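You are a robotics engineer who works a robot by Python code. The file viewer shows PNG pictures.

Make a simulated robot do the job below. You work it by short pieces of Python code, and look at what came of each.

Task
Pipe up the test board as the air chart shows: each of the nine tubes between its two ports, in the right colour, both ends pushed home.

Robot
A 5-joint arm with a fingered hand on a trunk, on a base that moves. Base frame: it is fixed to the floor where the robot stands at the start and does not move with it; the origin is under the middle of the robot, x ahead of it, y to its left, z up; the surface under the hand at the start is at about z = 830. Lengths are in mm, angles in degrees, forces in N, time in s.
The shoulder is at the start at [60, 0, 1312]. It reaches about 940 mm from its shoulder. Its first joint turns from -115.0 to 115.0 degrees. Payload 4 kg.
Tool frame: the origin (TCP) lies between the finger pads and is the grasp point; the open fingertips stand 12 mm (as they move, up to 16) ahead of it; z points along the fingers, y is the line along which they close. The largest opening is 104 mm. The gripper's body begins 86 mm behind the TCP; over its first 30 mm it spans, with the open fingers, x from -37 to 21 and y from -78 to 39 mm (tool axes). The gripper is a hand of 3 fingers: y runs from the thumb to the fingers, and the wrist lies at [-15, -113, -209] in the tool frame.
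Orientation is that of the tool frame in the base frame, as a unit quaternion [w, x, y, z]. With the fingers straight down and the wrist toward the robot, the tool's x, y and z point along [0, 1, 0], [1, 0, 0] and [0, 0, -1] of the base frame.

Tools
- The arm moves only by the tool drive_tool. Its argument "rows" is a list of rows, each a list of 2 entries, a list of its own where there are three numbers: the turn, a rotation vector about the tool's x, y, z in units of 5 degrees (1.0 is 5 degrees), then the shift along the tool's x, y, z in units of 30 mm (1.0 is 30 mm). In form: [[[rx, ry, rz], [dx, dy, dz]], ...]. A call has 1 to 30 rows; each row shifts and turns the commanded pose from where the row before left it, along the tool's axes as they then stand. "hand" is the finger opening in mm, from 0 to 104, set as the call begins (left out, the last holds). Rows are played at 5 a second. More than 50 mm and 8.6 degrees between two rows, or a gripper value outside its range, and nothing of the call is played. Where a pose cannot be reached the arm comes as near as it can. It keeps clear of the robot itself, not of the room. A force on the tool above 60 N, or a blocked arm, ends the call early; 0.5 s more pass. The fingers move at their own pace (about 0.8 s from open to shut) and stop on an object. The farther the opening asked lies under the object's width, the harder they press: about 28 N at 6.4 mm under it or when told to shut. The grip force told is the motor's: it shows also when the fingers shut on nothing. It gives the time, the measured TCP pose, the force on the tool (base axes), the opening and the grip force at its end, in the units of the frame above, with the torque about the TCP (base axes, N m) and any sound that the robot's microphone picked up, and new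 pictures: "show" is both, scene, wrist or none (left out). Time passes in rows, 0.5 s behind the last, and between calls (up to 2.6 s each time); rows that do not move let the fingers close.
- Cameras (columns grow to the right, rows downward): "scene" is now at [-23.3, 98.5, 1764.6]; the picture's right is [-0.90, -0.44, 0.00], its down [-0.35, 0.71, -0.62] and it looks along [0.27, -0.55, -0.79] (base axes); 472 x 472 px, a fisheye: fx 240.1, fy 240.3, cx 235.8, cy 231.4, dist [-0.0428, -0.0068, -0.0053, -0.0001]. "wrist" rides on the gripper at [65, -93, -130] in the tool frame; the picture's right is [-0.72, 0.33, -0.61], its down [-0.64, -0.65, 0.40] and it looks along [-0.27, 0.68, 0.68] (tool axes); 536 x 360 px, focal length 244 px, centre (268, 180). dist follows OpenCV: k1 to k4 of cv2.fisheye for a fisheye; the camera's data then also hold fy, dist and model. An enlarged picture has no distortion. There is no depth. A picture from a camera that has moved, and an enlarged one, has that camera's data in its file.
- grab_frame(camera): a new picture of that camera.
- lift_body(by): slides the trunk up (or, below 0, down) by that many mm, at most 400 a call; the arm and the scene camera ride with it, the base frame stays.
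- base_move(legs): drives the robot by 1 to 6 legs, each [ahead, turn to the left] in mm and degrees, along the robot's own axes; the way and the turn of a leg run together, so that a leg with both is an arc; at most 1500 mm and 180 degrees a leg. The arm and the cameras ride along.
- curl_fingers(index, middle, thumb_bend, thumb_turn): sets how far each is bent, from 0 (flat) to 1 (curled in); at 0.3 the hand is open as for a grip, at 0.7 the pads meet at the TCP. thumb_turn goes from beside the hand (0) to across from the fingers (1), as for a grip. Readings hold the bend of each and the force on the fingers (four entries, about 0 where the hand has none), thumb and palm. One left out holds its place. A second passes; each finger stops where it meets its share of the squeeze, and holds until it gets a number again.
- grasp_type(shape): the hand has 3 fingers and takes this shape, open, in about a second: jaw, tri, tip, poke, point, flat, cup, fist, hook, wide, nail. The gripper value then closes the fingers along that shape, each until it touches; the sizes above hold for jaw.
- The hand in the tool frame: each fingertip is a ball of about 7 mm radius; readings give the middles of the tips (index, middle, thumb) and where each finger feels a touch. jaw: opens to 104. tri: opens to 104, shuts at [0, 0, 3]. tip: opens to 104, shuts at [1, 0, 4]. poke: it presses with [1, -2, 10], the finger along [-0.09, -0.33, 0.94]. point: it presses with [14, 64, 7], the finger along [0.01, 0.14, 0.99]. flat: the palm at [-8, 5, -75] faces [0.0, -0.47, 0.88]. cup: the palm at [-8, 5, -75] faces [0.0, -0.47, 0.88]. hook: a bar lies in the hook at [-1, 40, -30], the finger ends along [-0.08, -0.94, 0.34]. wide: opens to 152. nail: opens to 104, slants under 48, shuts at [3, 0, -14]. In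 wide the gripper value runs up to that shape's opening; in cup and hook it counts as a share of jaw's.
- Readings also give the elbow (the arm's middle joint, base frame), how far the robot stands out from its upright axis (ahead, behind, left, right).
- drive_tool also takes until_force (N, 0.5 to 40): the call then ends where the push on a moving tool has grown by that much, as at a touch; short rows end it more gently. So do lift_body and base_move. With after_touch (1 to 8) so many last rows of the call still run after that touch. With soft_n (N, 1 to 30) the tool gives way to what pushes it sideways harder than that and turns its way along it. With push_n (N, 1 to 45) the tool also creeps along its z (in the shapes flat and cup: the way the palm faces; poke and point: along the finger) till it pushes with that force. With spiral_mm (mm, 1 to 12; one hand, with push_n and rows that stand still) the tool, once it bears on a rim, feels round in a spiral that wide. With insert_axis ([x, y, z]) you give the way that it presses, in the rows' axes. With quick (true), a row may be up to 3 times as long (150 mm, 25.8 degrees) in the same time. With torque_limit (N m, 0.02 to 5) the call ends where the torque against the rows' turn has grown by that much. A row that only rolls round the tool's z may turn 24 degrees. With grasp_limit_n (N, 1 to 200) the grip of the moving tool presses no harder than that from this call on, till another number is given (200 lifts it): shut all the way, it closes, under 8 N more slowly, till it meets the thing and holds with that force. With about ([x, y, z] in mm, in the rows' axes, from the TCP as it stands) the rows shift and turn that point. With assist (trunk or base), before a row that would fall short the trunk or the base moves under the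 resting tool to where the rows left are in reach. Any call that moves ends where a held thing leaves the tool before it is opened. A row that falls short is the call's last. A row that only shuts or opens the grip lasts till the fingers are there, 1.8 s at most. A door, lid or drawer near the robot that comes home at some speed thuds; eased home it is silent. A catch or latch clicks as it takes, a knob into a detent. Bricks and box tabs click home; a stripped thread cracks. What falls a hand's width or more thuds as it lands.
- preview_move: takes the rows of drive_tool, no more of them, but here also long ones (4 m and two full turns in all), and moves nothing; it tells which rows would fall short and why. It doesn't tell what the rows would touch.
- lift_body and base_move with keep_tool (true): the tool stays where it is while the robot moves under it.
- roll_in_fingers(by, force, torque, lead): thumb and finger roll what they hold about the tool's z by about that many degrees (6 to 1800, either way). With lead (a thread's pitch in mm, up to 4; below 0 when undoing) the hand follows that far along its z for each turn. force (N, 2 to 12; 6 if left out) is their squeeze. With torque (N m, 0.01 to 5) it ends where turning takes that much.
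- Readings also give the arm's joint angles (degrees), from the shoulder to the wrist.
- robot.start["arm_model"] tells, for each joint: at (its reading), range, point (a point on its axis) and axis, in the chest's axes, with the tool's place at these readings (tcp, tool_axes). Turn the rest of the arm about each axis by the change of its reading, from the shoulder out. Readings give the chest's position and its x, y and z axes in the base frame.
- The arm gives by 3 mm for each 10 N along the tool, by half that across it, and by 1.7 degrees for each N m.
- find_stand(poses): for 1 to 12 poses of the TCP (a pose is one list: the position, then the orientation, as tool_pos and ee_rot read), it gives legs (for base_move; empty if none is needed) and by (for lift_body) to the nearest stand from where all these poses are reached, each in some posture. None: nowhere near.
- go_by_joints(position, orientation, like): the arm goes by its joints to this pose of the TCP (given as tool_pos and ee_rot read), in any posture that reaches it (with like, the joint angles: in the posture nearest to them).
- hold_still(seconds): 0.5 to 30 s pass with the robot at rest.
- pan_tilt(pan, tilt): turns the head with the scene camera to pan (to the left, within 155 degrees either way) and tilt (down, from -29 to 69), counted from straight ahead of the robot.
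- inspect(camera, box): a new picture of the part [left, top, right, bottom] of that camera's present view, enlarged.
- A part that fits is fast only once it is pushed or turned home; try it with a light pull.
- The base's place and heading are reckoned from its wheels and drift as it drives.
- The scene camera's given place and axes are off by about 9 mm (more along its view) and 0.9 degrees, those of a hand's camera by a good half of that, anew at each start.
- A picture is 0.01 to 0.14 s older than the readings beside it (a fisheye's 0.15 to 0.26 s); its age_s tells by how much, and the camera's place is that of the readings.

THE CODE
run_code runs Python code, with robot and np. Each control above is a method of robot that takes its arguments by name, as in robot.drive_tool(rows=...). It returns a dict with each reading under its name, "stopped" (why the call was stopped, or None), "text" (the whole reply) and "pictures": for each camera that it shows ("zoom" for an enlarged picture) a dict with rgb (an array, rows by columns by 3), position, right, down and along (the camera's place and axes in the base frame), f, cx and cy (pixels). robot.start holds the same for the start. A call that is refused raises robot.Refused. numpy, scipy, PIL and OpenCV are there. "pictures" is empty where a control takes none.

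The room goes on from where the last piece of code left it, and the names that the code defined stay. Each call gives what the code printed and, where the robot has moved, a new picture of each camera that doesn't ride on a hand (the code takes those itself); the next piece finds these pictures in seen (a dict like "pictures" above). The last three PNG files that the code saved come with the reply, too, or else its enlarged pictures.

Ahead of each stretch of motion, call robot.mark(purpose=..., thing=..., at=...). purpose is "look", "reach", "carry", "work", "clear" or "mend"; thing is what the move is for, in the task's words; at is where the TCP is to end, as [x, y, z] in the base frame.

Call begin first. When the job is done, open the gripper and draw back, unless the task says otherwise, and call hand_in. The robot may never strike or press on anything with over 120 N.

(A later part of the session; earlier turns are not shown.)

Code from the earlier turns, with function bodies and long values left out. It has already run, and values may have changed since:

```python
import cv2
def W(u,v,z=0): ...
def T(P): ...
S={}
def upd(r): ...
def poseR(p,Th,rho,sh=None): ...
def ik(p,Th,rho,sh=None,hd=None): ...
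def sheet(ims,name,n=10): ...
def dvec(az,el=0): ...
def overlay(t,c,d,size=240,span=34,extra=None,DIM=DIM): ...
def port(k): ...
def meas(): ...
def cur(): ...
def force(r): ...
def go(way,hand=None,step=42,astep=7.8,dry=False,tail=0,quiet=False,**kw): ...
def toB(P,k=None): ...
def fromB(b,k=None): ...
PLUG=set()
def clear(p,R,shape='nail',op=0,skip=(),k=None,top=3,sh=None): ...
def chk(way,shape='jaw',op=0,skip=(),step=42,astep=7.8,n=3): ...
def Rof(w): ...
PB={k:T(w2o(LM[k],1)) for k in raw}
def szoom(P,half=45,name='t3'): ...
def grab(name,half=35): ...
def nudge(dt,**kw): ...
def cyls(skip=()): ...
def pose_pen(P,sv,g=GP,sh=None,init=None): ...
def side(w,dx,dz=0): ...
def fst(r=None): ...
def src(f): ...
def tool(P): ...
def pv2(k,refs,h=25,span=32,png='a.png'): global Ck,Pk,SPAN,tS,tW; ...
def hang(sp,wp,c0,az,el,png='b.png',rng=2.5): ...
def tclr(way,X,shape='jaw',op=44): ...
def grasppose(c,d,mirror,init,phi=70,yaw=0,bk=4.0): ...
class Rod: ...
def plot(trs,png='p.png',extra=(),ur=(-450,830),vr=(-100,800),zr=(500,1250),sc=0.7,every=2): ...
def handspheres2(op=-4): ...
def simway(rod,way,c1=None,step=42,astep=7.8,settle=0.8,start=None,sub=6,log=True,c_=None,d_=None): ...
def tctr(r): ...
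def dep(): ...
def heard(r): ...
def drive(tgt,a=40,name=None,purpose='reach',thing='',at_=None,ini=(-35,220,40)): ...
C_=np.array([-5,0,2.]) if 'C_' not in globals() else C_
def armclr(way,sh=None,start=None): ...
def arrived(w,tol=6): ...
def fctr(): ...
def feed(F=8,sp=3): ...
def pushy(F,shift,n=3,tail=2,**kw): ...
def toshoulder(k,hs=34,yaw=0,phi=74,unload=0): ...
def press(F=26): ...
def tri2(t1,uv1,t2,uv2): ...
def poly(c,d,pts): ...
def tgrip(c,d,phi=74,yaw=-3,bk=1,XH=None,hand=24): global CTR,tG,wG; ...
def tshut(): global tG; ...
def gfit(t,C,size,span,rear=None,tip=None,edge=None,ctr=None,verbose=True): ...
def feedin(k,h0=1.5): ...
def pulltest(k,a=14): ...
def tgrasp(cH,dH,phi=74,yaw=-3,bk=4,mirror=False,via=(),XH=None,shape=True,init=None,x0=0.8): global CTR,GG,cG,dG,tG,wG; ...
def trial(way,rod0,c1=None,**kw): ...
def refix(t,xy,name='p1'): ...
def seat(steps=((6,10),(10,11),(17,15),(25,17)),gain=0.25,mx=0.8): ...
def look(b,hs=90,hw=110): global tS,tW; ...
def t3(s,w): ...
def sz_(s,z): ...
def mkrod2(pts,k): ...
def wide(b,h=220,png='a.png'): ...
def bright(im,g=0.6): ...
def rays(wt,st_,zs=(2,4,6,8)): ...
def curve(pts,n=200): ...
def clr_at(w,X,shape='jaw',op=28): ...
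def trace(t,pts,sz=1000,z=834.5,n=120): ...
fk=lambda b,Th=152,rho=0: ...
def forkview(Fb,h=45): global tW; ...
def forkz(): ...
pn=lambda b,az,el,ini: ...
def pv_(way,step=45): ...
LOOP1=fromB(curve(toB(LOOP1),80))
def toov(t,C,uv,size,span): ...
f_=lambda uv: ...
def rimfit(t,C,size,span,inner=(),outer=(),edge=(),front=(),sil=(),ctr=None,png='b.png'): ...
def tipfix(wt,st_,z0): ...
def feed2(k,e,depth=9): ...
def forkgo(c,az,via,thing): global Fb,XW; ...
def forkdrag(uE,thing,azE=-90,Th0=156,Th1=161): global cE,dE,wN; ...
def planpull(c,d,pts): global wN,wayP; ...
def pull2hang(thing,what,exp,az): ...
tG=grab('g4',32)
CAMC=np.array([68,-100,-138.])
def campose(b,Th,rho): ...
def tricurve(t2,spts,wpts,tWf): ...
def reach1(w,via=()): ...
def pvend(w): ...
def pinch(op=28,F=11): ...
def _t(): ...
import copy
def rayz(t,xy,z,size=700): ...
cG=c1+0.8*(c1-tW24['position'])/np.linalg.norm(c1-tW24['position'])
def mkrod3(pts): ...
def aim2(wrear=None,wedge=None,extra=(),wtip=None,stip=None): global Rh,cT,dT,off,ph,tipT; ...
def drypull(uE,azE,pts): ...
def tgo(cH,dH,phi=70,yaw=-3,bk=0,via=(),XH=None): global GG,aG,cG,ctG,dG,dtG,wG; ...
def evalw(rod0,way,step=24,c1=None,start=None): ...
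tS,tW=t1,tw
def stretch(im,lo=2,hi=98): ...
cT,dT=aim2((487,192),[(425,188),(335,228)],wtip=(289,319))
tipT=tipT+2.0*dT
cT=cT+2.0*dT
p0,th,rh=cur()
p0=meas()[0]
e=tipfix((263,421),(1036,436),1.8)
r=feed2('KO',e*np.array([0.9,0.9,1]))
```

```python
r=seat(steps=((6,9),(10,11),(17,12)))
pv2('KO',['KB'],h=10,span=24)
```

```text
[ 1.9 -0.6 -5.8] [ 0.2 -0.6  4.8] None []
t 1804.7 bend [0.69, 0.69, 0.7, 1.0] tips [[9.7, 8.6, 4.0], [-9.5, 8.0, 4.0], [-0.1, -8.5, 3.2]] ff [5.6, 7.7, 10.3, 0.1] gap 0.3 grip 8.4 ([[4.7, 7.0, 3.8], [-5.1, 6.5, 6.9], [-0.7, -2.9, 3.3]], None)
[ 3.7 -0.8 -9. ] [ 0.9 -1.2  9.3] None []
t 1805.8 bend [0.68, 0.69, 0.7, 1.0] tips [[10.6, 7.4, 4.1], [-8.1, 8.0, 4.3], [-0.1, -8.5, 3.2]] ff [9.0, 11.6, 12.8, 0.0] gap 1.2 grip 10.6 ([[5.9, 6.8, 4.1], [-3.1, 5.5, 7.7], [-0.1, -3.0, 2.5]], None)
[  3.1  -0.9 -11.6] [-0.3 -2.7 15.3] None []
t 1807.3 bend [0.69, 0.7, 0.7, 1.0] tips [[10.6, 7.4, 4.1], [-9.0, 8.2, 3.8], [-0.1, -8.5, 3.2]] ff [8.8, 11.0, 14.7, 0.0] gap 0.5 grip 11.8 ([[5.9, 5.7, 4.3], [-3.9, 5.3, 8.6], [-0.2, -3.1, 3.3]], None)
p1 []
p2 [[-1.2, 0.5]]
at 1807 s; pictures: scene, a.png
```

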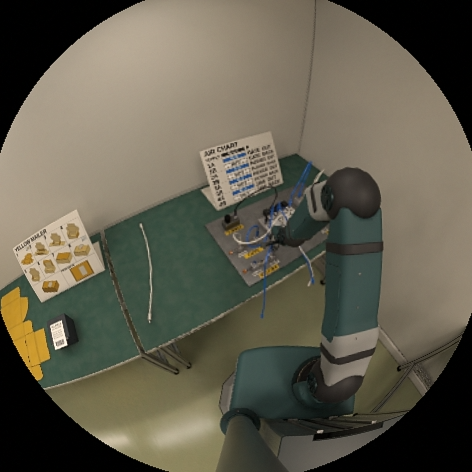

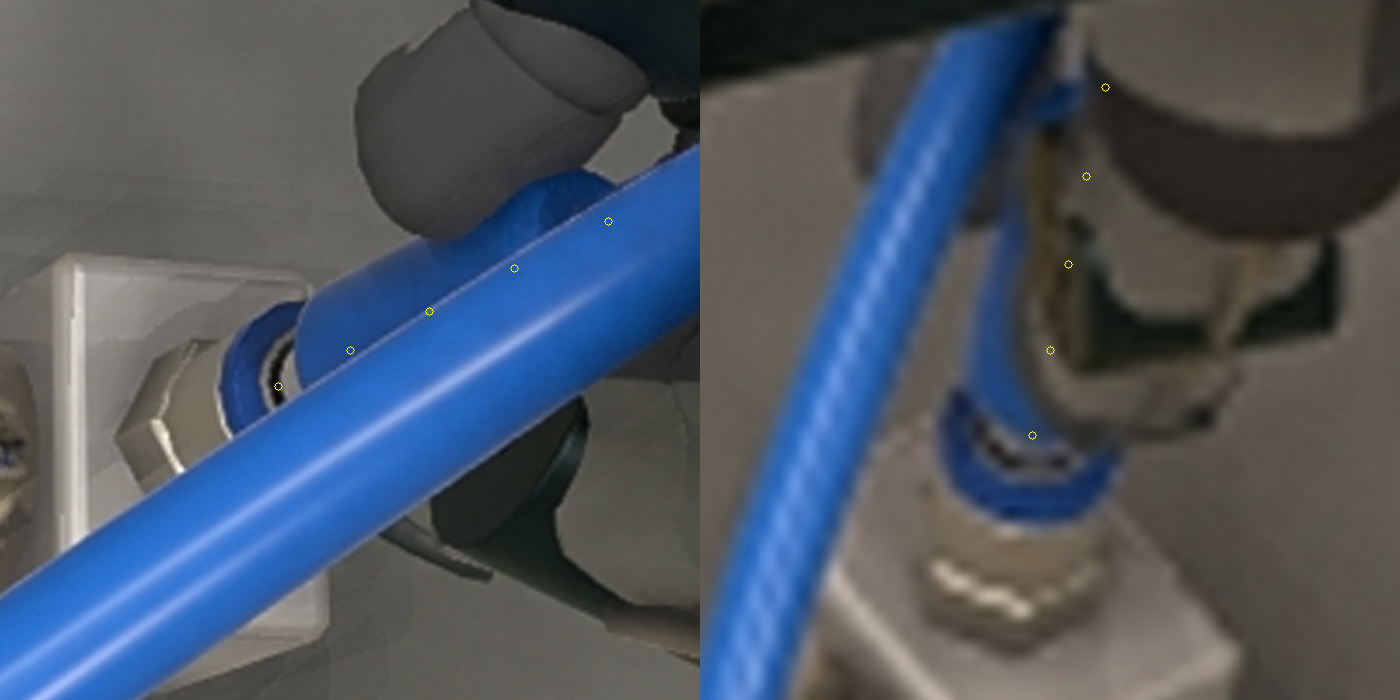

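```python
r=pushy(23,W(0,-0.7,0),n=2,tail=4,grasp_limit_n=14)
if heard(r): im=pulltest('KO',13); sheet([im],'a.png',1)
else: pv2('KO',['KB'],h=10,span=24)
```

```text
[  2.7  -0.9 -18.6] [-1.7 -0.6 14.2] None ['heard: snap']
t 1808.8 bend [0.68, 0.71, 0.7, 1.0] tips [[9.1, 9.3, 4.8], [-10.1, 5.4, 3.2], [-0.1, -8.5, 3.2]] ff [13.6, 11.1, 15.5, 0.1] gap 0.4 grip 13.9 ([[4.8, 7.0, 3.4], [-5.1, 4.0, 3.4], [-0.4, -3.0, 3.1]], None)
pull dz 2.4 [-2.7 -0.4 -8.9] None
t 1810.3 bend [0.66, 0.71, 0.7, 1.0] tips [[9.2, 10.0, 4.8], [-8.8, 4.2, 3.3], [0.9, -6.4, 2.6]] ff [11.3, 8.3, 9.3, 0.0] gap 0.0 grip 12.5 ([[5.1, 7.9, 5.0], [-5.3, 4.3, 2.8], [0.3, -0.4, 3.1]], None)
at 1810 s; pictures: scene, a.png
```

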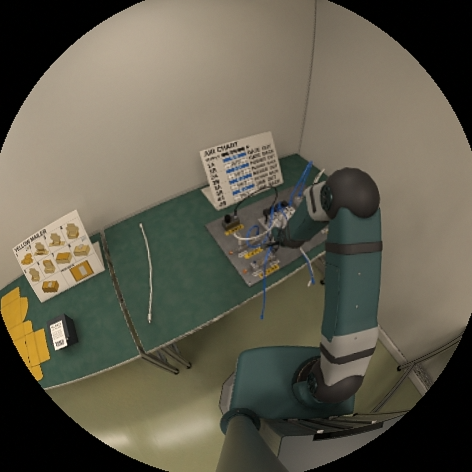

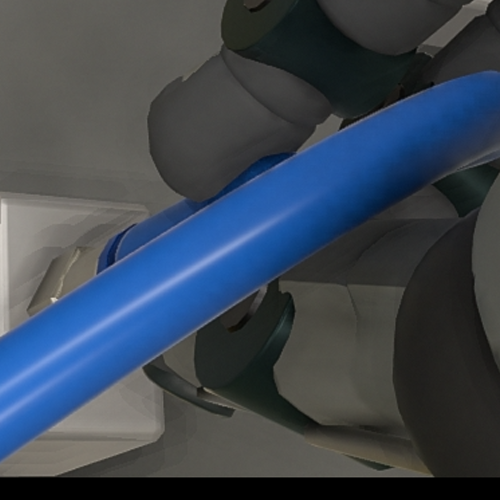

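```python
PLUG.add('KO')
w0=cur(); w0=(meas()[0]-[0,0,1.5],w0[1],w0[2]); w1=(w0[0]+[0,0,12],w0[1],w0[2]); w2=(side(w0,28)[0]+[0,0,34],w0[1],w0[2]); w3=(fromB([195,235,965]),147,6)
chk([w1,w2,w3],'jaw',28,step=8)
robot.mark(purpose='clear',thing='blue tube at KICKER OUT',at=[float(x) for x in w3[0].round()])
r=go([w0],step=3,hand=26,tail=2,quiet=True,grasp_limit_n=200); fst(r)
r=go([w1,w2,w3],step=20,quiet=True); print(r['stopped'],arrived(w3),T(force(r)).round(1)); fst(r)
t2=wide([100,200,760],240)
```

```text
15 rows; least [(3.6, 'palm-KOt', 0), (9.8, 'palm-KOt', 1), (13.9, 'palm-KOt', 2)] IK bad [] q end [ -2.  29. 123.  -5.   6.]
t 1811.6 bend [0.59, 0.6, 0.59, 1.0] tips [[9.9, 19.9, 4.3], [-8.6, 19.9, 3.3], [-0.9, -22.2, 3.1]] ff [0.0, 0.0, 0.1, 0.1] gap 27.1 grip 0.1 ('', None)
None True [-0.6 -0.1  0.7]
t 1813.4 bend [0.6, 0.6, 0.59, 1.0] tips [[9.9, 19.9, 4.3], [-8.6, 19.9, 3.3], [-0.7, -21.3, 2.2]] ff [0.0, 0.1, 0.0, 0.0] gap 27.1 grip 0.1 ('', None)
at 1813 s; pictures: scene, a.png
```

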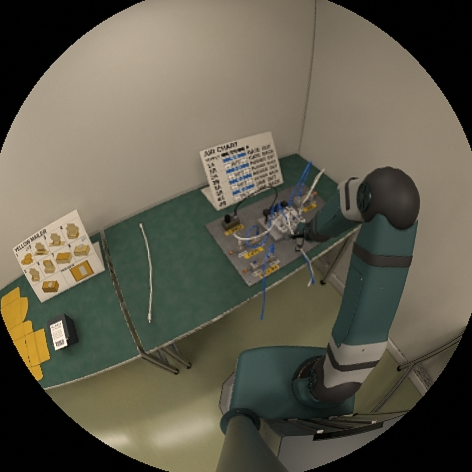

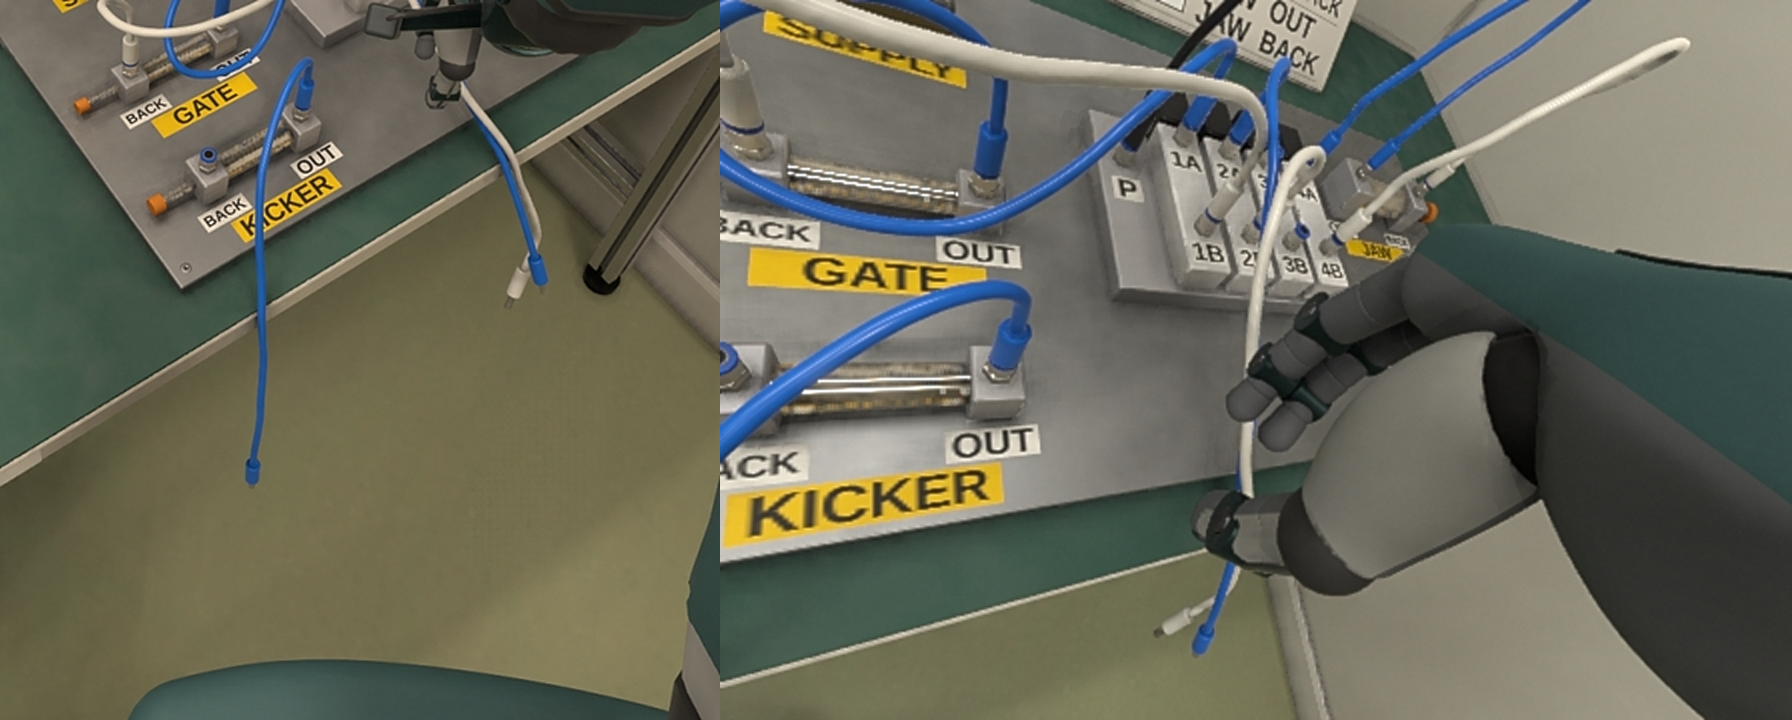

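```python
print('edge',rayz(t2,(261,312),835,720).round())
for z in (570,590,610,630,650): print(z,rayz(t2,(253,471),z,720).round())
rk=Rod([np.array(PB['KO'])+[0,0,13],np.array(PB['KO'])+[0,0,50],(100,270,935),(35,207,836),(10,165,760),(5,160,600)],Lg=120,me=30,N=32)
for i in range(60): rk.step(np.array(PB['KO'])+[0,0,13.],np.array([0,0,-1.]),h=0.05,it=3,damp=10)
print(rk.end())
```

```text
edge [ 31. 204. 835.]
570 [ 34. 179. 570.]
590 [ 29. 174. 590.]
610 [ 23. 169. 610.]
630 [ 17. 165. 630.]
650 [ 12. 160. 650.]
(array([ 28., 183., 578.]), array([-133.,  -86.]))
at 1813 s; pictures: none, as the robot has not moved
```

```python
exp=np.array([29,175,590.]); dE=dvec(-110,-86)
wG=grasppose(fromB(exp),dE,False,(140,20),phi=70,yaw=-3,bk=-1); print(toB(wG[0]).round(),np.round(wG[1:]),ik(*wG).round(),clear(wG[0],Rof(wG),'jaw',30,top=3))
XH=fromB(rk.x[::-1]+(exp-rk.x[-1])*np.linspace(1,0,33)[:,None])
way=[(fromB([180,150,920]),152,8),(fromB([140,110,790]),154,12),(fromB([105,130,660]),144,18),side(wG,62,8)]
print([toB(w[0]).round() for w in way]); chk(way+[wG],'jaw',32); tclr(way+[wG],XH,op=28); armclr(way+[wG]); print(pv_(way+[wG]))
XB2=fromB(np.r_[np.linspace([265,207,836],[276,146,741],8),np.linspace([299,169,741],[268,150,679],5)]); tclr(way+[wG],XB2,op=32)
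```

```text
[ 30. 173. 592.] [140.  29.] [-15.  96. 107. -63.  29.] [('cam-table', 68.2), ('index-KB', 93.8), ('index-KO', 118.1)]
[array([180., 150., 920.]), array([140., 110., 790.]), array([105., 130., 660.]), array([ 71., 128., 581.])]
14 rows; least [(51.6, 'index-table', 7), (52.6, 'palm-table', 8), (53.9, 'index-table', 5)] IK bad [] q end [-15.  96. 107. -63.  29.]
tube clearance [(9.2, 'palm', 36), (15.5, 'palm', 35), (20.8, 'index', 34)] of 37
arm clearance [(85, [30.0, 173.0, 592.0]), (90, [36.0, 167.0, 591.0])]
(13, 'every row is in reach')
tube clearance [(89.9, 'middle', 17), (90.1, 'middle', 16), (90.1, 'middle', 18)] of 37
at 1813 s; pictures: scene
```

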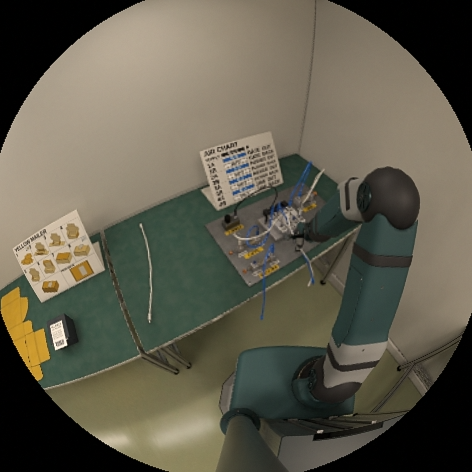

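```python
robot.mark(purpose='reach',thing='blue tube from KICKER OUT, second end',at=[float(x) for x in wG[0].round()])
r=go(way,step=36,hand=32,quiet=True); print(r['stopped'],arrived(way[-1]))
look(exp+[0,0,10],60,70)
```

```text
None True
at 1817 s; pictures: scene, a.png
```

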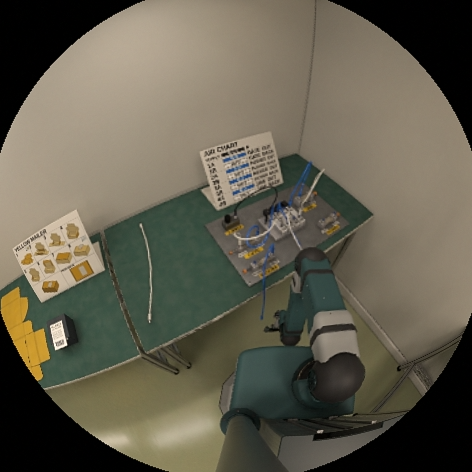

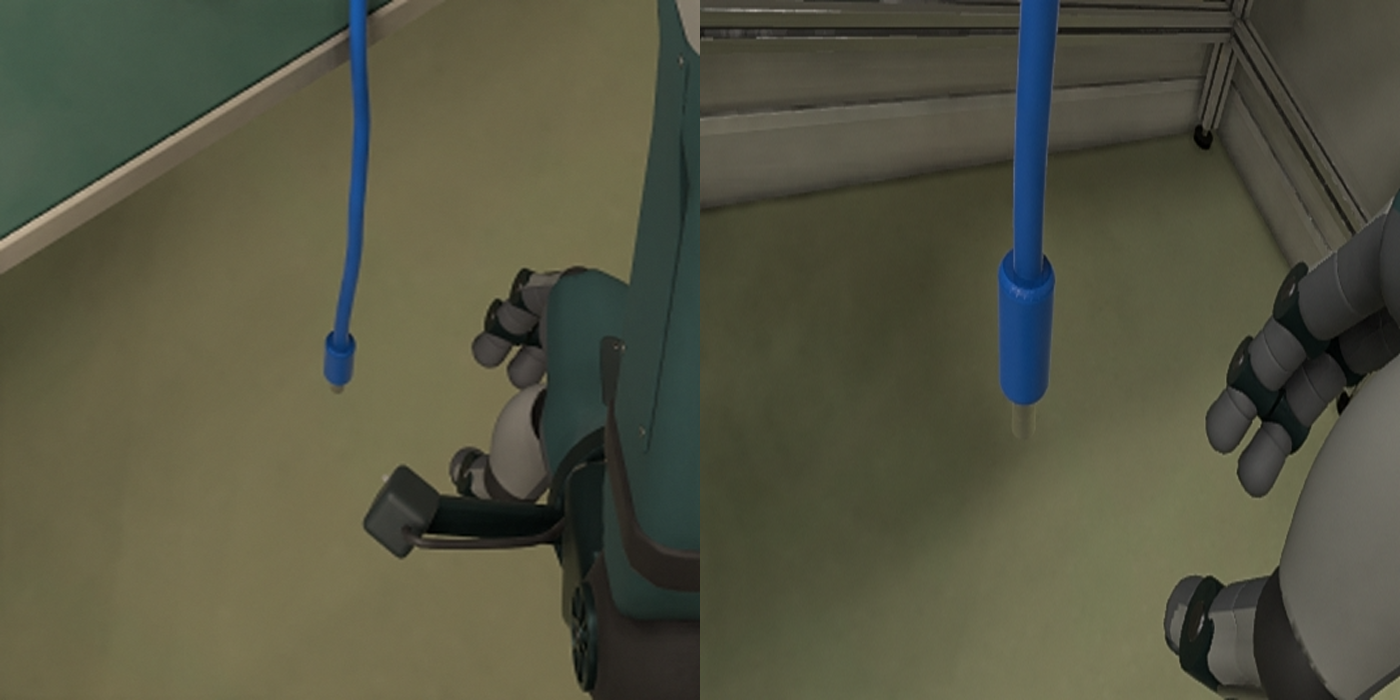

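```python
cH,dH=hang([(337,389),(338,376),(341,344)],[(1024,435),(1024,393),(1028,272)],exp,-110,-82)
XH=fromB(rk.x[::-1]+(toB(cH)-rk.x[-1])*np.linspace(1,0,33)[:,None])
w=grasppose(cH,dH,False,cur()[1:],phi=70,yaw=-3,bk=-1); print(np.round(w[1:]),ik(*w).round()); print(pv_([side(w,36),w]))
```

```text
B [ 20.  167.7 616.3] az,el [-107.  -82.] tip [ 19.2 164.2 590.6] cost 2.4
B [ 20.  168.3 616.7] az,el [-89.7 -85.7] scores [np.float64(0.98), np.float64(1.01)]
[140.  27.] [-16.  92. 113. -66.  27.]
(2, 'every row is in reach')
at 1817 s; pictures: scene, b.png
```

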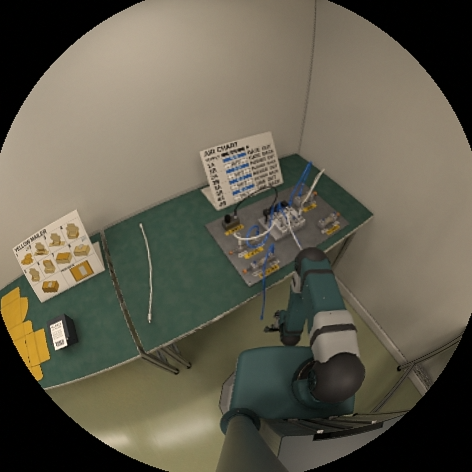

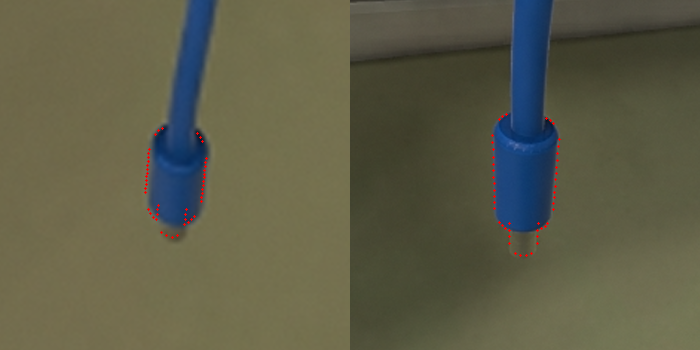

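```python
tgo(cH,(dH+dvec(-107,-82))/np.linalg.norm(dH+dvec(-107,-82)),bk=-1,XH=XH)
```

```text
[142.  27.] [-16.  91. 113. -62.  27.] [('palm-table', 49.0)]
tube clearance [(6.7, 'palm', 6), (12.2, 'palm', 5), (20.2, 'index', 4)] of 7
2 every row is in reach
wrist [-0.9  1.  -0.7] [-91. -85.] 1.00 scene [0.8 0.3 0.2] [-55. -86.] 1.04
err [-2.  -0.8 -0.2]
[-0.8  0.1  2.7] [-0.34 -0.05  0.94]
at 1819 s; pictures: scene, b.png, a.png
```

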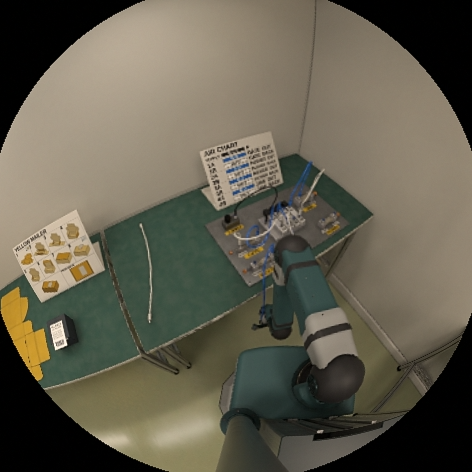

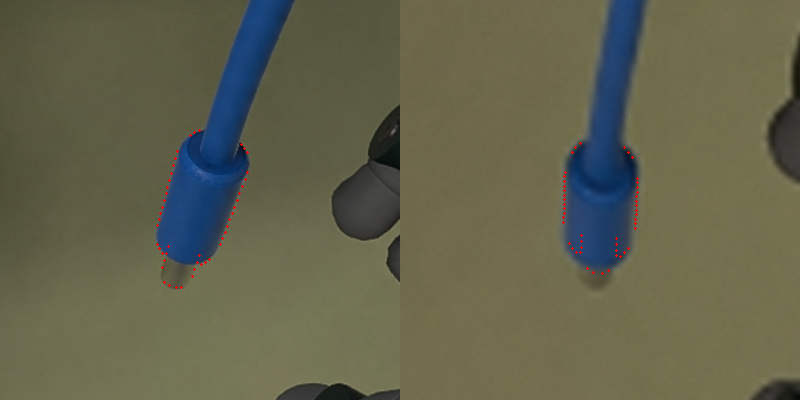

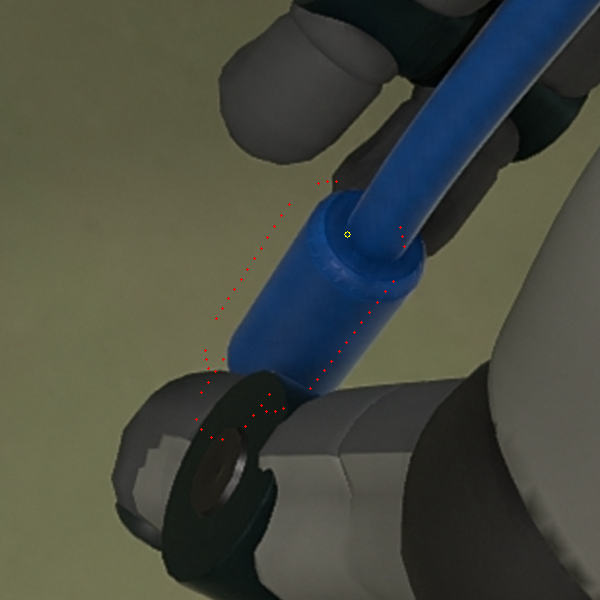

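```python
r=upd(robot.hold_still(seconds=0.5))
aG=grab('g2',36); ctG=tool(cG); print(ctG.round(1))
sheet([overlay(aG,ctG,dtG,600,30,extra=[(ctG-12.7*dtG,0.4)])],'a.png',1)
```

```text
[-1.  -0.   2.8]
at 1819 s; pictures: scene, a.png
```

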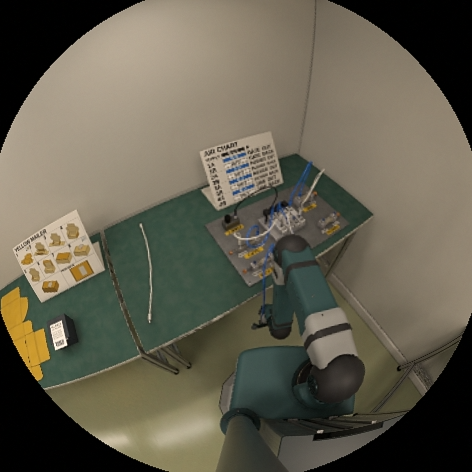

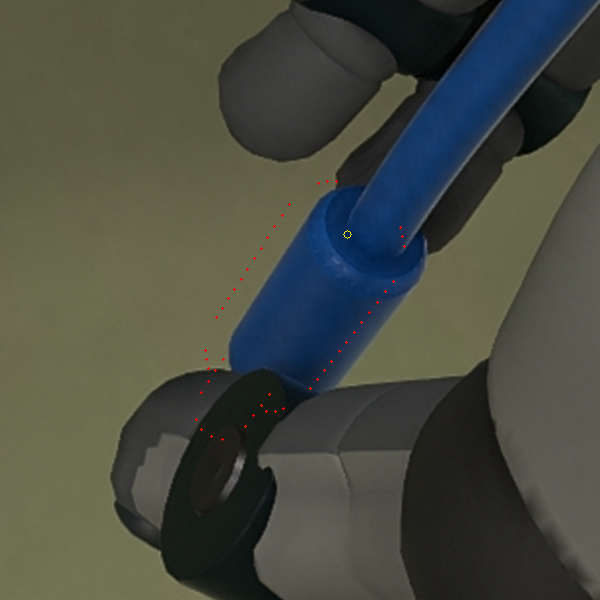

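```python
r=nudge(list(np.array([-3.8,0,0])-2.0*dtG),quiet=True,tail=2)
aG=grab('g2',36); c_=np.array([0.8,0.8,3.8]); a_=overlay(aG,c_,dtG,600,30,extra=[(c_-12.7*dtG,0.4)])
r=tshut(); sheet([a_,overlay(tG,C_,None,600,30)],'a.png',2)
```

```text
t 1822.3 bend [0.7, 0.68, 0.68, 1.0] tips [[7.4, 7.1, 3.7], [-8.1, 9.7, 4.5], [0.1, -10.3, 3.0]] ff [1.6, 3.0, 4.4, 0.0] gap 4.4 grip 5.8 ([[4.8, 3.9, 1.5], [-5.2, 4.9, 4.1], [-1.4, -4.9, 3.4]], None)
   axis pts [[1.7, 0.1, -1.1], [-2.3, 0.1, 3.7], [-2.9, 0.5, 3.8]]
t 1822.9 bend [0.7, 0.68, 0.68, 1.0] tips [[7.4, 7.1, 3.7], [-8.1, 9.7, 4.5], [0.1, -10.3, 3.0]] ff [1.9, 3.5, 5.0, 0.0] gap 4.8 grip 7.0 ([[3.8, 3.8, 1.7], [-6.1, 5.0, 3.8], [-0.7, -4.8, 2.0]], None)
   axis pts [[-0.0, 0.3, -0.4], [-3.9, -0.1, 3.0], [-1.5, 0.7, 1.0]]
at 1823 s; pictures: scene, a.png
```

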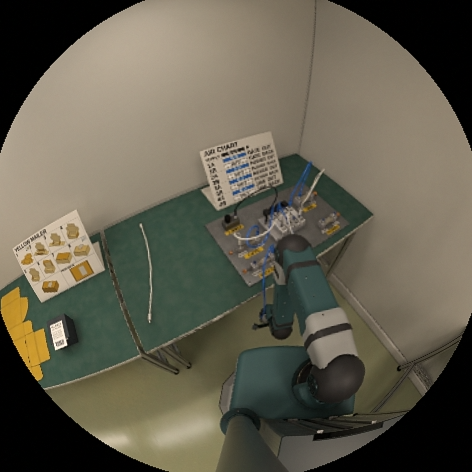

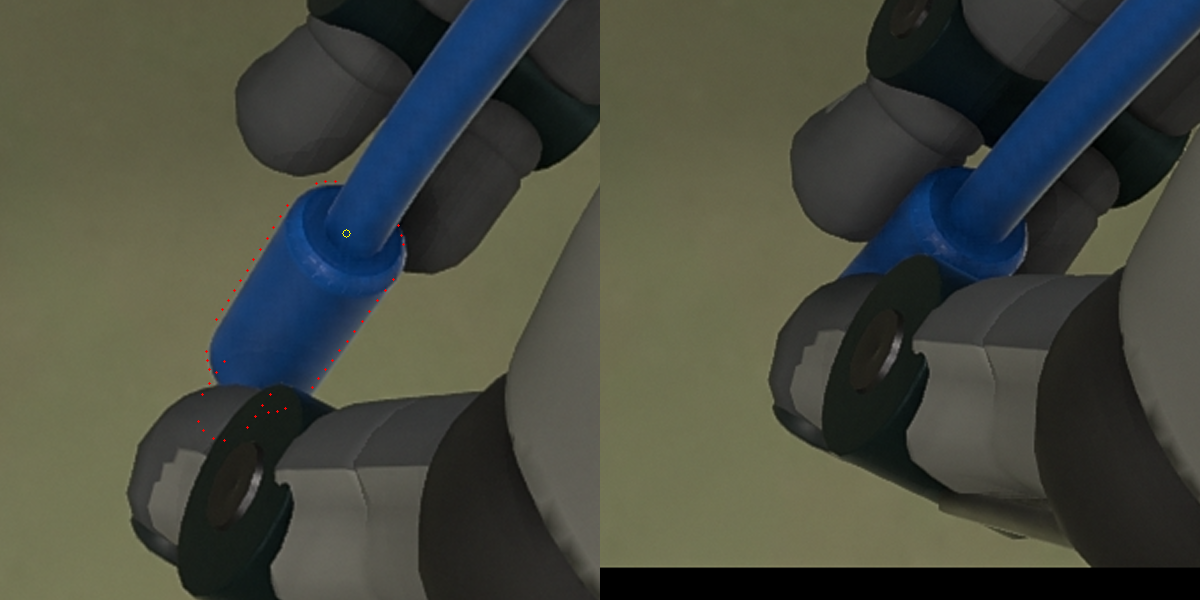

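```python
CTR=(fctr()+tctr(r))/2; dT=dtG.copy()
cT,dT=gfit(tG,C_,600,30,rear=(980-600,214),edge=[(912-600,192),(845-600,272)]); tipT=cT+26*dT
Pk=port('3A')
for d_ in (dT,np.array([-0.33,-0.03,0.94])):
    wp=pose_pen(Pk+[0,0,-12],d_,cT+26*d_,init=(140,15)); print(toB(wp[0]).round(),np.round(wp[1:]),ik(*wp).round(),clear(wp[0],Rof(wp),'jaw',4,top=5)); print('cam',toB(wp[0]+Rof(wp)@CAMC).round())
print(CAMC); names,sp=handspheres2(); print([(n,s.round().tolist()) for n,s in zip(names,sp) if 'cam' in n or 'brack' in n])
t1=szoom(fromB([220,420,980]),190,'k1'); sheet([cv2.resize(np.asarray(t1['rgb']),(900,900),interpolation=cv2.INTER_CUBIC)],'a.png',1)
```

```text
c [-1.2  1.   2.7] d [-0.27 -0.05  0.96] tip [-8.2 -0.3 27.7] cost 0.1
[331. 466. 918.] [138.  24.] [-4. 66. 63.  9. 24.] [('middle-4At', -9.8), ('palm-2Bt', -5.5), ('middle-4A', 0.1), ('thumb-2A', 7.5), ('middle-3A', 8.7)]
cam [ 227.  427. 1064.]
[331. 466. 918.] [137.  29.] [-4. 66. 64.  8. 29.] [('palm-2Bt', -7.4), ('palm-4At', -6.8), ('middle-4A', -0.7), ('thumb-2A', 6.4), ('middle-3A', 7.9)]
cam [ 232.  428. 1067.]
[  68. -100. -138.]
[('cam', [66.0, -96.0, -135.0, 19.0]), ('cam', [60.0, -94.0, -139.0, 17.0]), ('cam', [53.0, -93.0, -142.0, 14.0]), ('cam', [46.0, -92.0, -146.0, 12.0]), ('cam', [40.0, -90.0, -150.0, 10.0]), ('cam', [40.0, -90.0, -150.0, 10.0]), ('cam', [32.0, -89.0, -154.0, 10.0]), ('cam', [25.0, -88.0, -158.0, 10.0]), ('cam', [18.0, -86.0, -161.0, 10.0]), ('cam', [10.0, -85.0, -165.0, 10.0])]
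at 1823 s; pictures: a.png
```

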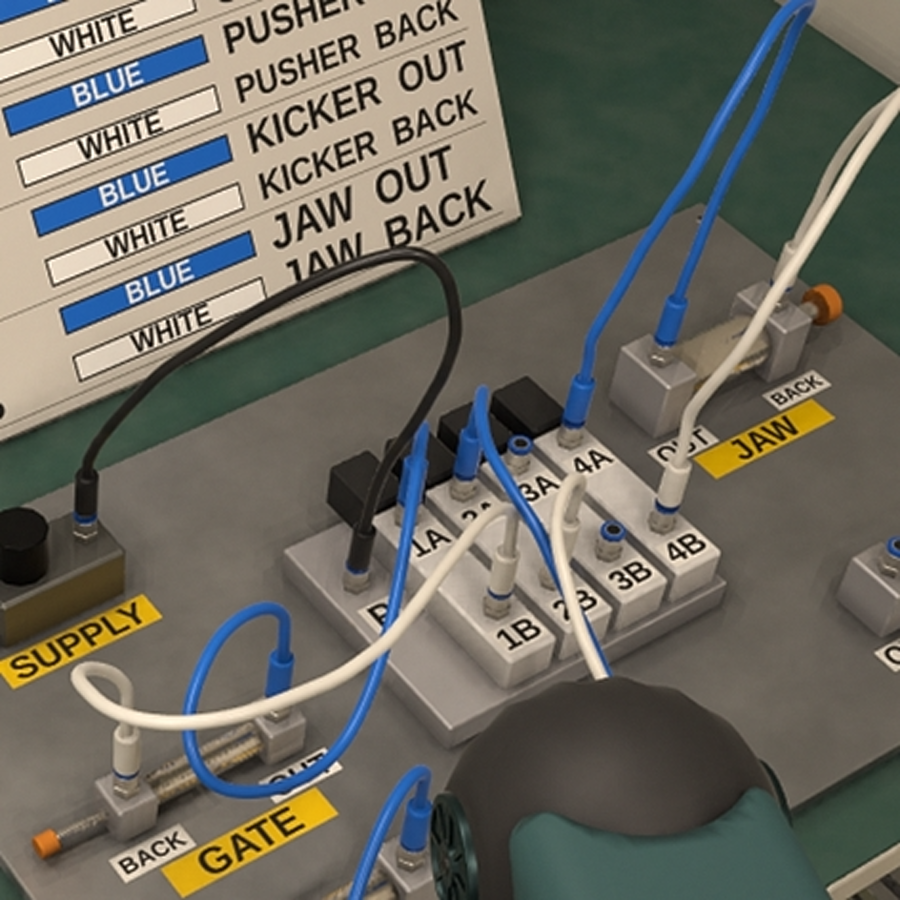

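```python
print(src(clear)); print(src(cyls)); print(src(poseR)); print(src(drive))
for k in ('3A','3B'):
  for shb in (None,(100,-150),(250,-130),(330,-130)):
    sh=S['sh'] if shb is None else fromB([shb[0],shb[1],1199])
    for Th,rho in ((140,5),(140,14),(140,24)):
        P_=port(k)+[0,0,14.]; R=poseR(P_,Th,rho,sh)[0]
        print(k,shb,Th,rho,[(a,b) for a,b in clear(P_,R,'jaw',4,top=5) if not a.endswith(k)][:3],toB(P_+R@CAMC).round())
```

```text
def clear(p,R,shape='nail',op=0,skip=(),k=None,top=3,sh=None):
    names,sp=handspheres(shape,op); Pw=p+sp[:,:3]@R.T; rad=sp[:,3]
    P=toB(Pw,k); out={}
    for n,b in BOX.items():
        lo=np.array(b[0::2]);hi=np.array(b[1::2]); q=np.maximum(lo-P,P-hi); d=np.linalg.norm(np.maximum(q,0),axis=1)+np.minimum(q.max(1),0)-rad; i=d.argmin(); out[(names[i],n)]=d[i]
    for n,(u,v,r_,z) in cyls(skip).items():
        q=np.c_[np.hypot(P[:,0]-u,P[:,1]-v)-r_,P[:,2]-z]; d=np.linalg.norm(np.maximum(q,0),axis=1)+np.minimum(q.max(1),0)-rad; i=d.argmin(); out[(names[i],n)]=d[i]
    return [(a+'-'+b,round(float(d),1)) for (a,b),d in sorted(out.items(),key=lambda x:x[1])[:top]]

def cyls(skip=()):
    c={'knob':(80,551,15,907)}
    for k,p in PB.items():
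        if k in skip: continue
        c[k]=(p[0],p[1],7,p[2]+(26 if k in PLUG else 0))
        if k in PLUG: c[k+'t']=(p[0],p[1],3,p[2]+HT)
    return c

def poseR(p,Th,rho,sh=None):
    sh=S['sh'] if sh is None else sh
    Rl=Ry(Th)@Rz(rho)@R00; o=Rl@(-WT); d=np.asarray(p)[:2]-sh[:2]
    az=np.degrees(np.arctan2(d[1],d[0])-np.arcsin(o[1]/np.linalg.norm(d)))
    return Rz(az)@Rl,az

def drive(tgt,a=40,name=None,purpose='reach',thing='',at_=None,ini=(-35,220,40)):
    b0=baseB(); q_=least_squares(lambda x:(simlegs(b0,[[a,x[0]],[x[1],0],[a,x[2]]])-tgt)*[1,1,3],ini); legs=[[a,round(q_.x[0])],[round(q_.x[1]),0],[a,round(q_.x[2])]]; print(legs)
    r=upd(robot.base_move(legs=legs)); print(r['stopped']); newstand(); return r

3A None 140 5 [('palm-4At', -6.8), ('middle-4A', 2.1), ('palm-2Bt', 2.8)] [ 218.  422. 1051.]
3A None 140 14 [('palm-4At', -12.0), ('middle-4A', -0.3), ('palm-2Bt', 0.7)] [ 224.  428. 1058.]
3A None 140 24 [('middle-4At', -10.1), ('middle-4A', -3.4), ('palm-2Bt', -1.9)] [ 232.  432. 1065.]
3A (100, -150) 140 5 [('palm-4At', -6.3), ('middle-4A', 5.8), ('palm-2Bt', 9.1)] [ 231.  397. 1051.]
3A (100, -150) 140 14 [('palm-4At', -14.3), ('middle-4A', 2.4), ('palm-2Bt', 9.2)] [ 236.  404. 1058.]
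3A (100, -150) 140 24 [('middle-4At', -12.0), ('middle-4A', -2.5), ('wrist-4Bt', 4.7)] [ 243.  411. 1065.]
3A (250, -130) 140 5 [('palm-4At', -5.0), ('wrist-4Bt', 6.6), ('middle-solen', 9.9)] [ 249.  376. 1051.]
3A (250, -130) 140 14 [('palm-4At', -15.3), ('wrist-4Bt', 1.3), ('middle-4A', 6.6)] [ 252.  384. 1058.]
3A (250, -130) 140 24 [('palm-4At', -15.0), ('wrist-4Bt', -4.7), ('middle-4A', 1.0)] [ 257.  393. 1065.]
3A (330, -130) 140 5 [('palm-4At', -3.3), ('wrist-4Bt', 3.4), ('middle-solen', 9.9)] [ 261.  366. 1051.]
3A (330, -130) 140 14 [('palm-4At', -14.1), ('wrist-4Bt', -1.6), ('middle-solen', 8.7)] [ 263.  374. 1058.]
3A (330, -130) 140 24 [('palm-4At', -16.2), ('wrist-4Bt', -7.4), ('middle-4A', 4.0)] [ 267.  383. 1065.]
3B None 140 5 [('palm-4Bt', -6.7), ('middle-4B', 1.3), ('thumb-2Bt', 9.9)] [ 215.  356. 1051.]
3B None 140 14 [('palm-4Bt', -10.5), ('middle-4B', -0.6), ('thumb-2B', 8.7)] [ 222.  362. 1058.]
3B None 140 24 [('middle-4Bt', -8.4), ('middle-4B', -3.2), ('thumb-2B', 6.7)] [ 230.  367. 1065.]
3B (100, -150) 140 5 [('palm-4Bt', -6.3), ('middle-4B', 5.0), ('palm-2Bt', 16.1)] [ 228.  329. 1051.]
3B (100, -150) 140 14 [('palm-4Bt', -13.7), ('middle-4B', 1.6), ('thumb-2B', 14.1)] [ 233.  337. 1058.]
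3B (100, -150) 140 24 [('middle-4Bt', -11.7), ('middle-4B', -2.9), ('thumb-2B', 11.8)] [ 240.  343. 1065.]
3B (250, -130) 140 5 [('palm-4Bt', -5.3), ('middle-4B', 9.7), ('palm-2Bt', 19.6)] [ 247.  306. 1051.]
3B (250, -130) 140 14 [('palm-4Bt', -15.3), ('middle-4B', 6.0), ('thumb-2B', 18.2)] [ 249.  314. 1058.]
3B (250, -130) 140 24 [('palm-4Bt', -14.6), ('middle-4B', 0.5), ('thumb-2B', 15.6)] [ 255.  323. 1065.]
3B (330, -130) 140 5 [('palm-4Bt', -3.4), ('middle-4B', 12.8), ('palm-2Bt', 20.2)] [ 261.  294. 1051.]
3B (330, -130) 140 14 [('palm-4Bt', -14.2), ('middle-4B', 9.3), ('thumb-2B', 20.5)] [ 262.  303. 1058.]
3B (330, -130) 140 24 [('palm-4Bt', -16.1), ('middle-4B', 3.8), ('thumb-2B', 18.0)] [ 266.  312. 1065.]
at 1823 s; pictures: none, as the robot has not moved
```

```python
rodK,c1K=mkrod2([(22,170,720),(31,204,836),(95,268,935)],'KO')
def release(r_,k,c1,n=40):
    r2=copy.deepcopy(r_)
    for i in range(n): r2.step(np.array(PB[k])+[0,0,13.],np.array([0,0,-1.]),c1,np.array([0,0,-1.]),h=0.05,it=3,damp=4)
    return r2
wp=pose_pen(Pk+[0,0,18],np.array([-0.2,0,0.98]),cT+26*np.array([-0.2,0,0.98]),init=(140,15)); print(wp[1:])
BLK=np.array([(226,461,903),(222,450,961),(228,426,1038),(227,425,1059),(205,445,1080),(160,490,1055),(125,535,980),(114,551,920)],float)
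WGB=np.array([(54,409.6,912),(54,400,965),(130,332,1010),(238,378,975),(260,394,945)],float)
V={'high':[(fromB([95,120,720]),150,20),(fromB([150,125,880]),156,14),(fromB([215,175,1030]),150,5),(fromB([280,300,1130]),142,2),(fromB([322,425,1110]),140,6),(fromB([332,455,1010]),141,12),wp],
   'low':[(fromB([95,120,720]),150,20),(fromB([170,125,880]),156,14),(fromB([280,170,1000]),148,5),(fromB([350,280,1020]),143,4),(fromB([342,400,1005]),141,10),wp]}
for k,v in V.items():
    print(k); r_=copy.deepcopy(rodK); tr=simway(r_,v,c1=c1K,step=30,log=3); X=r_.x.copy(); r2=release(r_,'3A',c1K)
    plot(tr+[(None,r2.x,None)],k+'.png',extra=[BLK,WGB,LOOP1,X],ur=(-100,600),vr=(50,650),sc=1.0,zr=(600,1300),every=3); print('top',r2.x[r2.x[:,2].argmax()].round())
```

```text
(np.float64(141.4902277984464), np.float64(18.73217943862508))
high
3 [ 65. 134. 671.] [147.  23.] end [140. 306. 899.] [ 55. -88.] pull(x,y) [ 1. -6.] []
6 [106. 119. 748.] [152.  19.] end [140. 306. 899.] [ 67. -89.] pull(x,y) [-2. -8.] [[19.0, -15.0, -87.0], [21.0, -20.0, -101.0]]
9 [134. 119. 833.] [155.  16.] end [140. 306. 899.] [-37. -90.] pull(x,y) [ -4. -10.] [[19.0, -18.0, -91.0], [21.0, -20.0, -96.0]]
12 [164. 133. 917.] [155.  12.] end [140. 306. 899.] [-97. -89.] pull(x,y) [-5. -3.] [[22.0, 5.0, -99.0]]
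15 [197. 159. 996.] [152.   7.] end [140. 306. 899.] [-97. -89.] pull(x,y) [0. 8.] [[20.0, 20.0, -65.0]]
18 [ 234.  200. 1066.] [148.   4.] end [140. 306. 899.] [-89. -89.] pull(x,y) [ 6. 11.] []
21 [ 265.  264. 1120.] [143.   2.] end [140. 306. 899.] [-52. -89.] pull(x,y) [16.  3.] []
24 [ 297.  346. 1127.] [141.   3.] end [140. 306. 899.] [-40. -89.] pull(x,y) [18. -5.] []
27 [ 323.  429. 1107.] [140.   6.] end [140. 306. 899.] [-50. -89.] pull(x,y) [ 17. -11.] []
30 [ 332.  453. 1021.] [141.  11.] end [140. 306. 899.] [-44. -89.] pull(x,y) [12. -8.] []
33 [331. 466. 948.] [141.  19.] end [140. 306. 899.] [-53. -89.] pull(x,y) [10. -4.] []
36 [331. 466. 948.] [141.  19.] end [140. 306. 899.] [-51. -89.] pull(x,y) [ 7. -4.] []
37 [331. 466. 948.] [141.  19.] end [140. 306. 899.] [-50. -89.] pull(x,y) [ 7. -4.] []
top [ 242.  392. 1075.]
low
3 [ 64. 134. 671.] [147.  23.] end [140. 306. 899.] [ 55. -88.] pull(x,y) [ 1. -6.] []
6 [108. 118. 746.] [151.  19.] end [140. 306. 899.] [ 67. -89.] pull(x,y) [-2. -8.] [[20.0, -16.0, -92.0]]
9 [143. 119. 828.] [155.  16.] end [140. 306. 899.] [-27. -90.] pull(x,y) [-4. -9.] [[17.0, -15.0, -82.0], [21.0, -22.0, -100.0]]
12 [186. 130. 905.] [156.  13.] end [140. 306. 899.] [-83. -89.] pull(x,y) [-5. -2.] [[22.0, 5.0, -99.0]]
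15 [240. 151. 972.] [151.   7.] end [140. 306. 899.] [-116.  -88.] pull(x,y) [ 4. 15.] [[18.0, 20.0, -49.0], [21.0, 26.0, -56.0]]
18 [ 306.  193. 1009.] [146.   5.] end [140. 306. 899.] [-83. -89.] pull(x,y) [6. 9.] []
21 [ 347.  270. 1020.] [143.   4.] end [140. 306. 899.] [-76. -89.] pull(x,y) [11.  6.] []
24 [ 348.  358. 1013.] [141.   7.] end [140. 306. 899.] [-55. -89.] pull(x,y) [14.  2.] []
27 [337. 438. 981.] [141.  14.] end [140. 306. 899.] [-46. -89.] pull(x,y) [12. -4.] []
30 [331. 466. 948.] [141.  19.] end [140. 306. 899.] [-52. -89.] pull(x,y) [ 8. -4.] []
33 [331. 466. 948.] [141.  19.] end [140. 306. 899.] [-51. -89.] pull(x,y) [ 7. -4.] []
top [ 242.  392. 1075.]
at 1823 s; pictures: high.png, low.png
```

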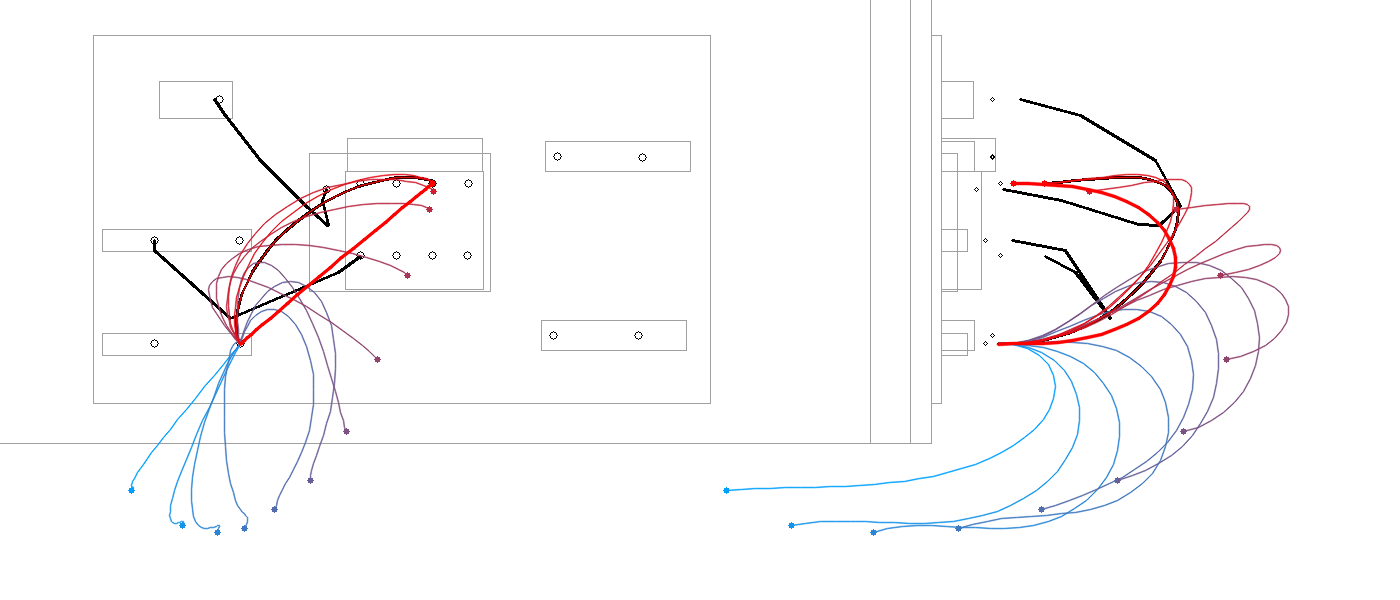

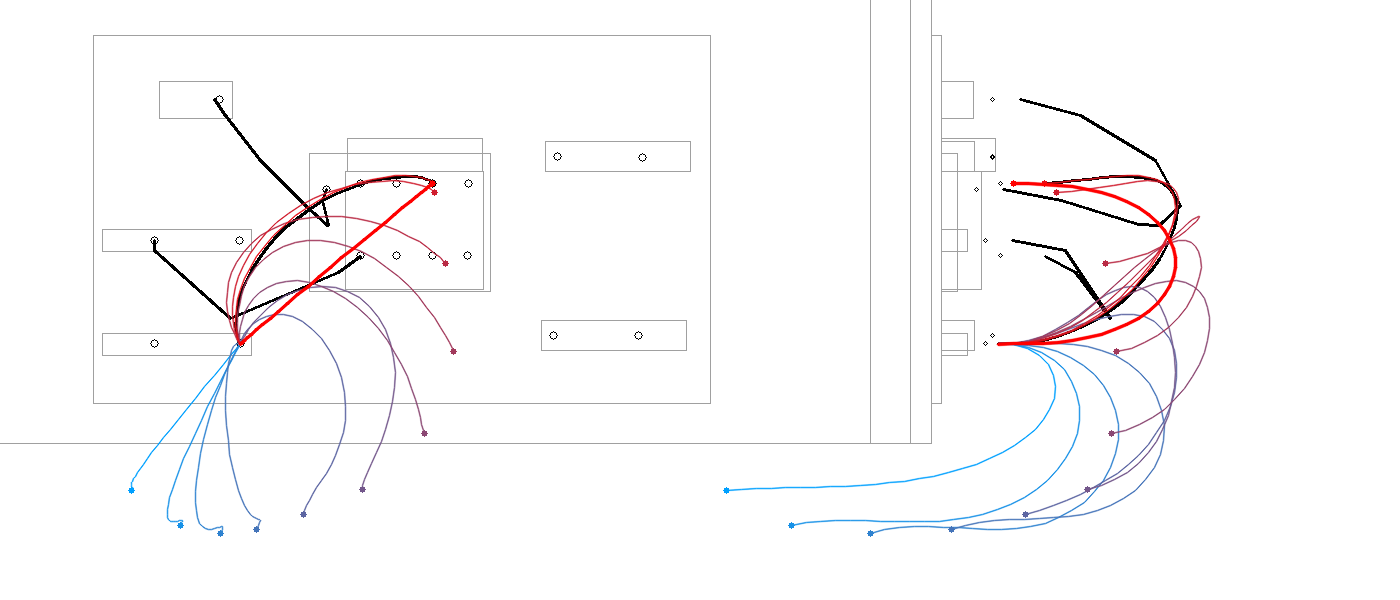

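```python
way=[(fromB([95,120,720]),150,20),(fromB([155,125,880]),156,14),(fromB([225,175,1030]),150,5),(fromB([300,290,1120]),143,3),(fromB([338,352,1070]),143,5),(fromB([334,400,1005]),143,10)]
chk(way+[wp],'jaw',4,step=30); print(pv_(way+[wp]))
tclr(way,XB2,op=4)
robot.mark(purpose='carry',thing='blue tube from KICKER OUT, second end to 3A',at=[float(x) for x in wp[0].round()])
r=go(way,step=30,quiet=True); print(r['stopped'],arrived(way[-1]),T(force(r)).round(1)); fst(r)
t2=wide([250,400,990],190); tG2=grab('g4',32); sheet([overlay(tG2,cT,dT,600,30)],'b.png',1)
```

```text
32 rows; least [(-11.8, 'middle-4At', 31), (-5.2, 'middle-4At', 30), (4.4, 'thumb-2Bt', 29)] IK bad [] q end [-5. 65. 58. 19. 19.]
(22, 'every row is in reach')
tube clearance [(107.0, 'index', 17), (107.5, 'index', 18), (108.0, 'index', 16)] of 56
None True [-0.2  0.1  0.1]
t 1829.1 bend [0.7, 0.68, 0.67, 1.0] tips [[9.5, 5.6, 3.5], [-7.5, 9.6, 3.6], [-1.2, -9.6, 1.8]] ff [2.8, 5.1, 5.8, 0.0] gap 4.8 grip 6.6 ([[3.7, 4.9, 1.1], [-5.9, 5.4, 3.8], [-0.8, -4.8, 2.7]], None)
at 1832 s; pictures: scene, a.png, b.png
```

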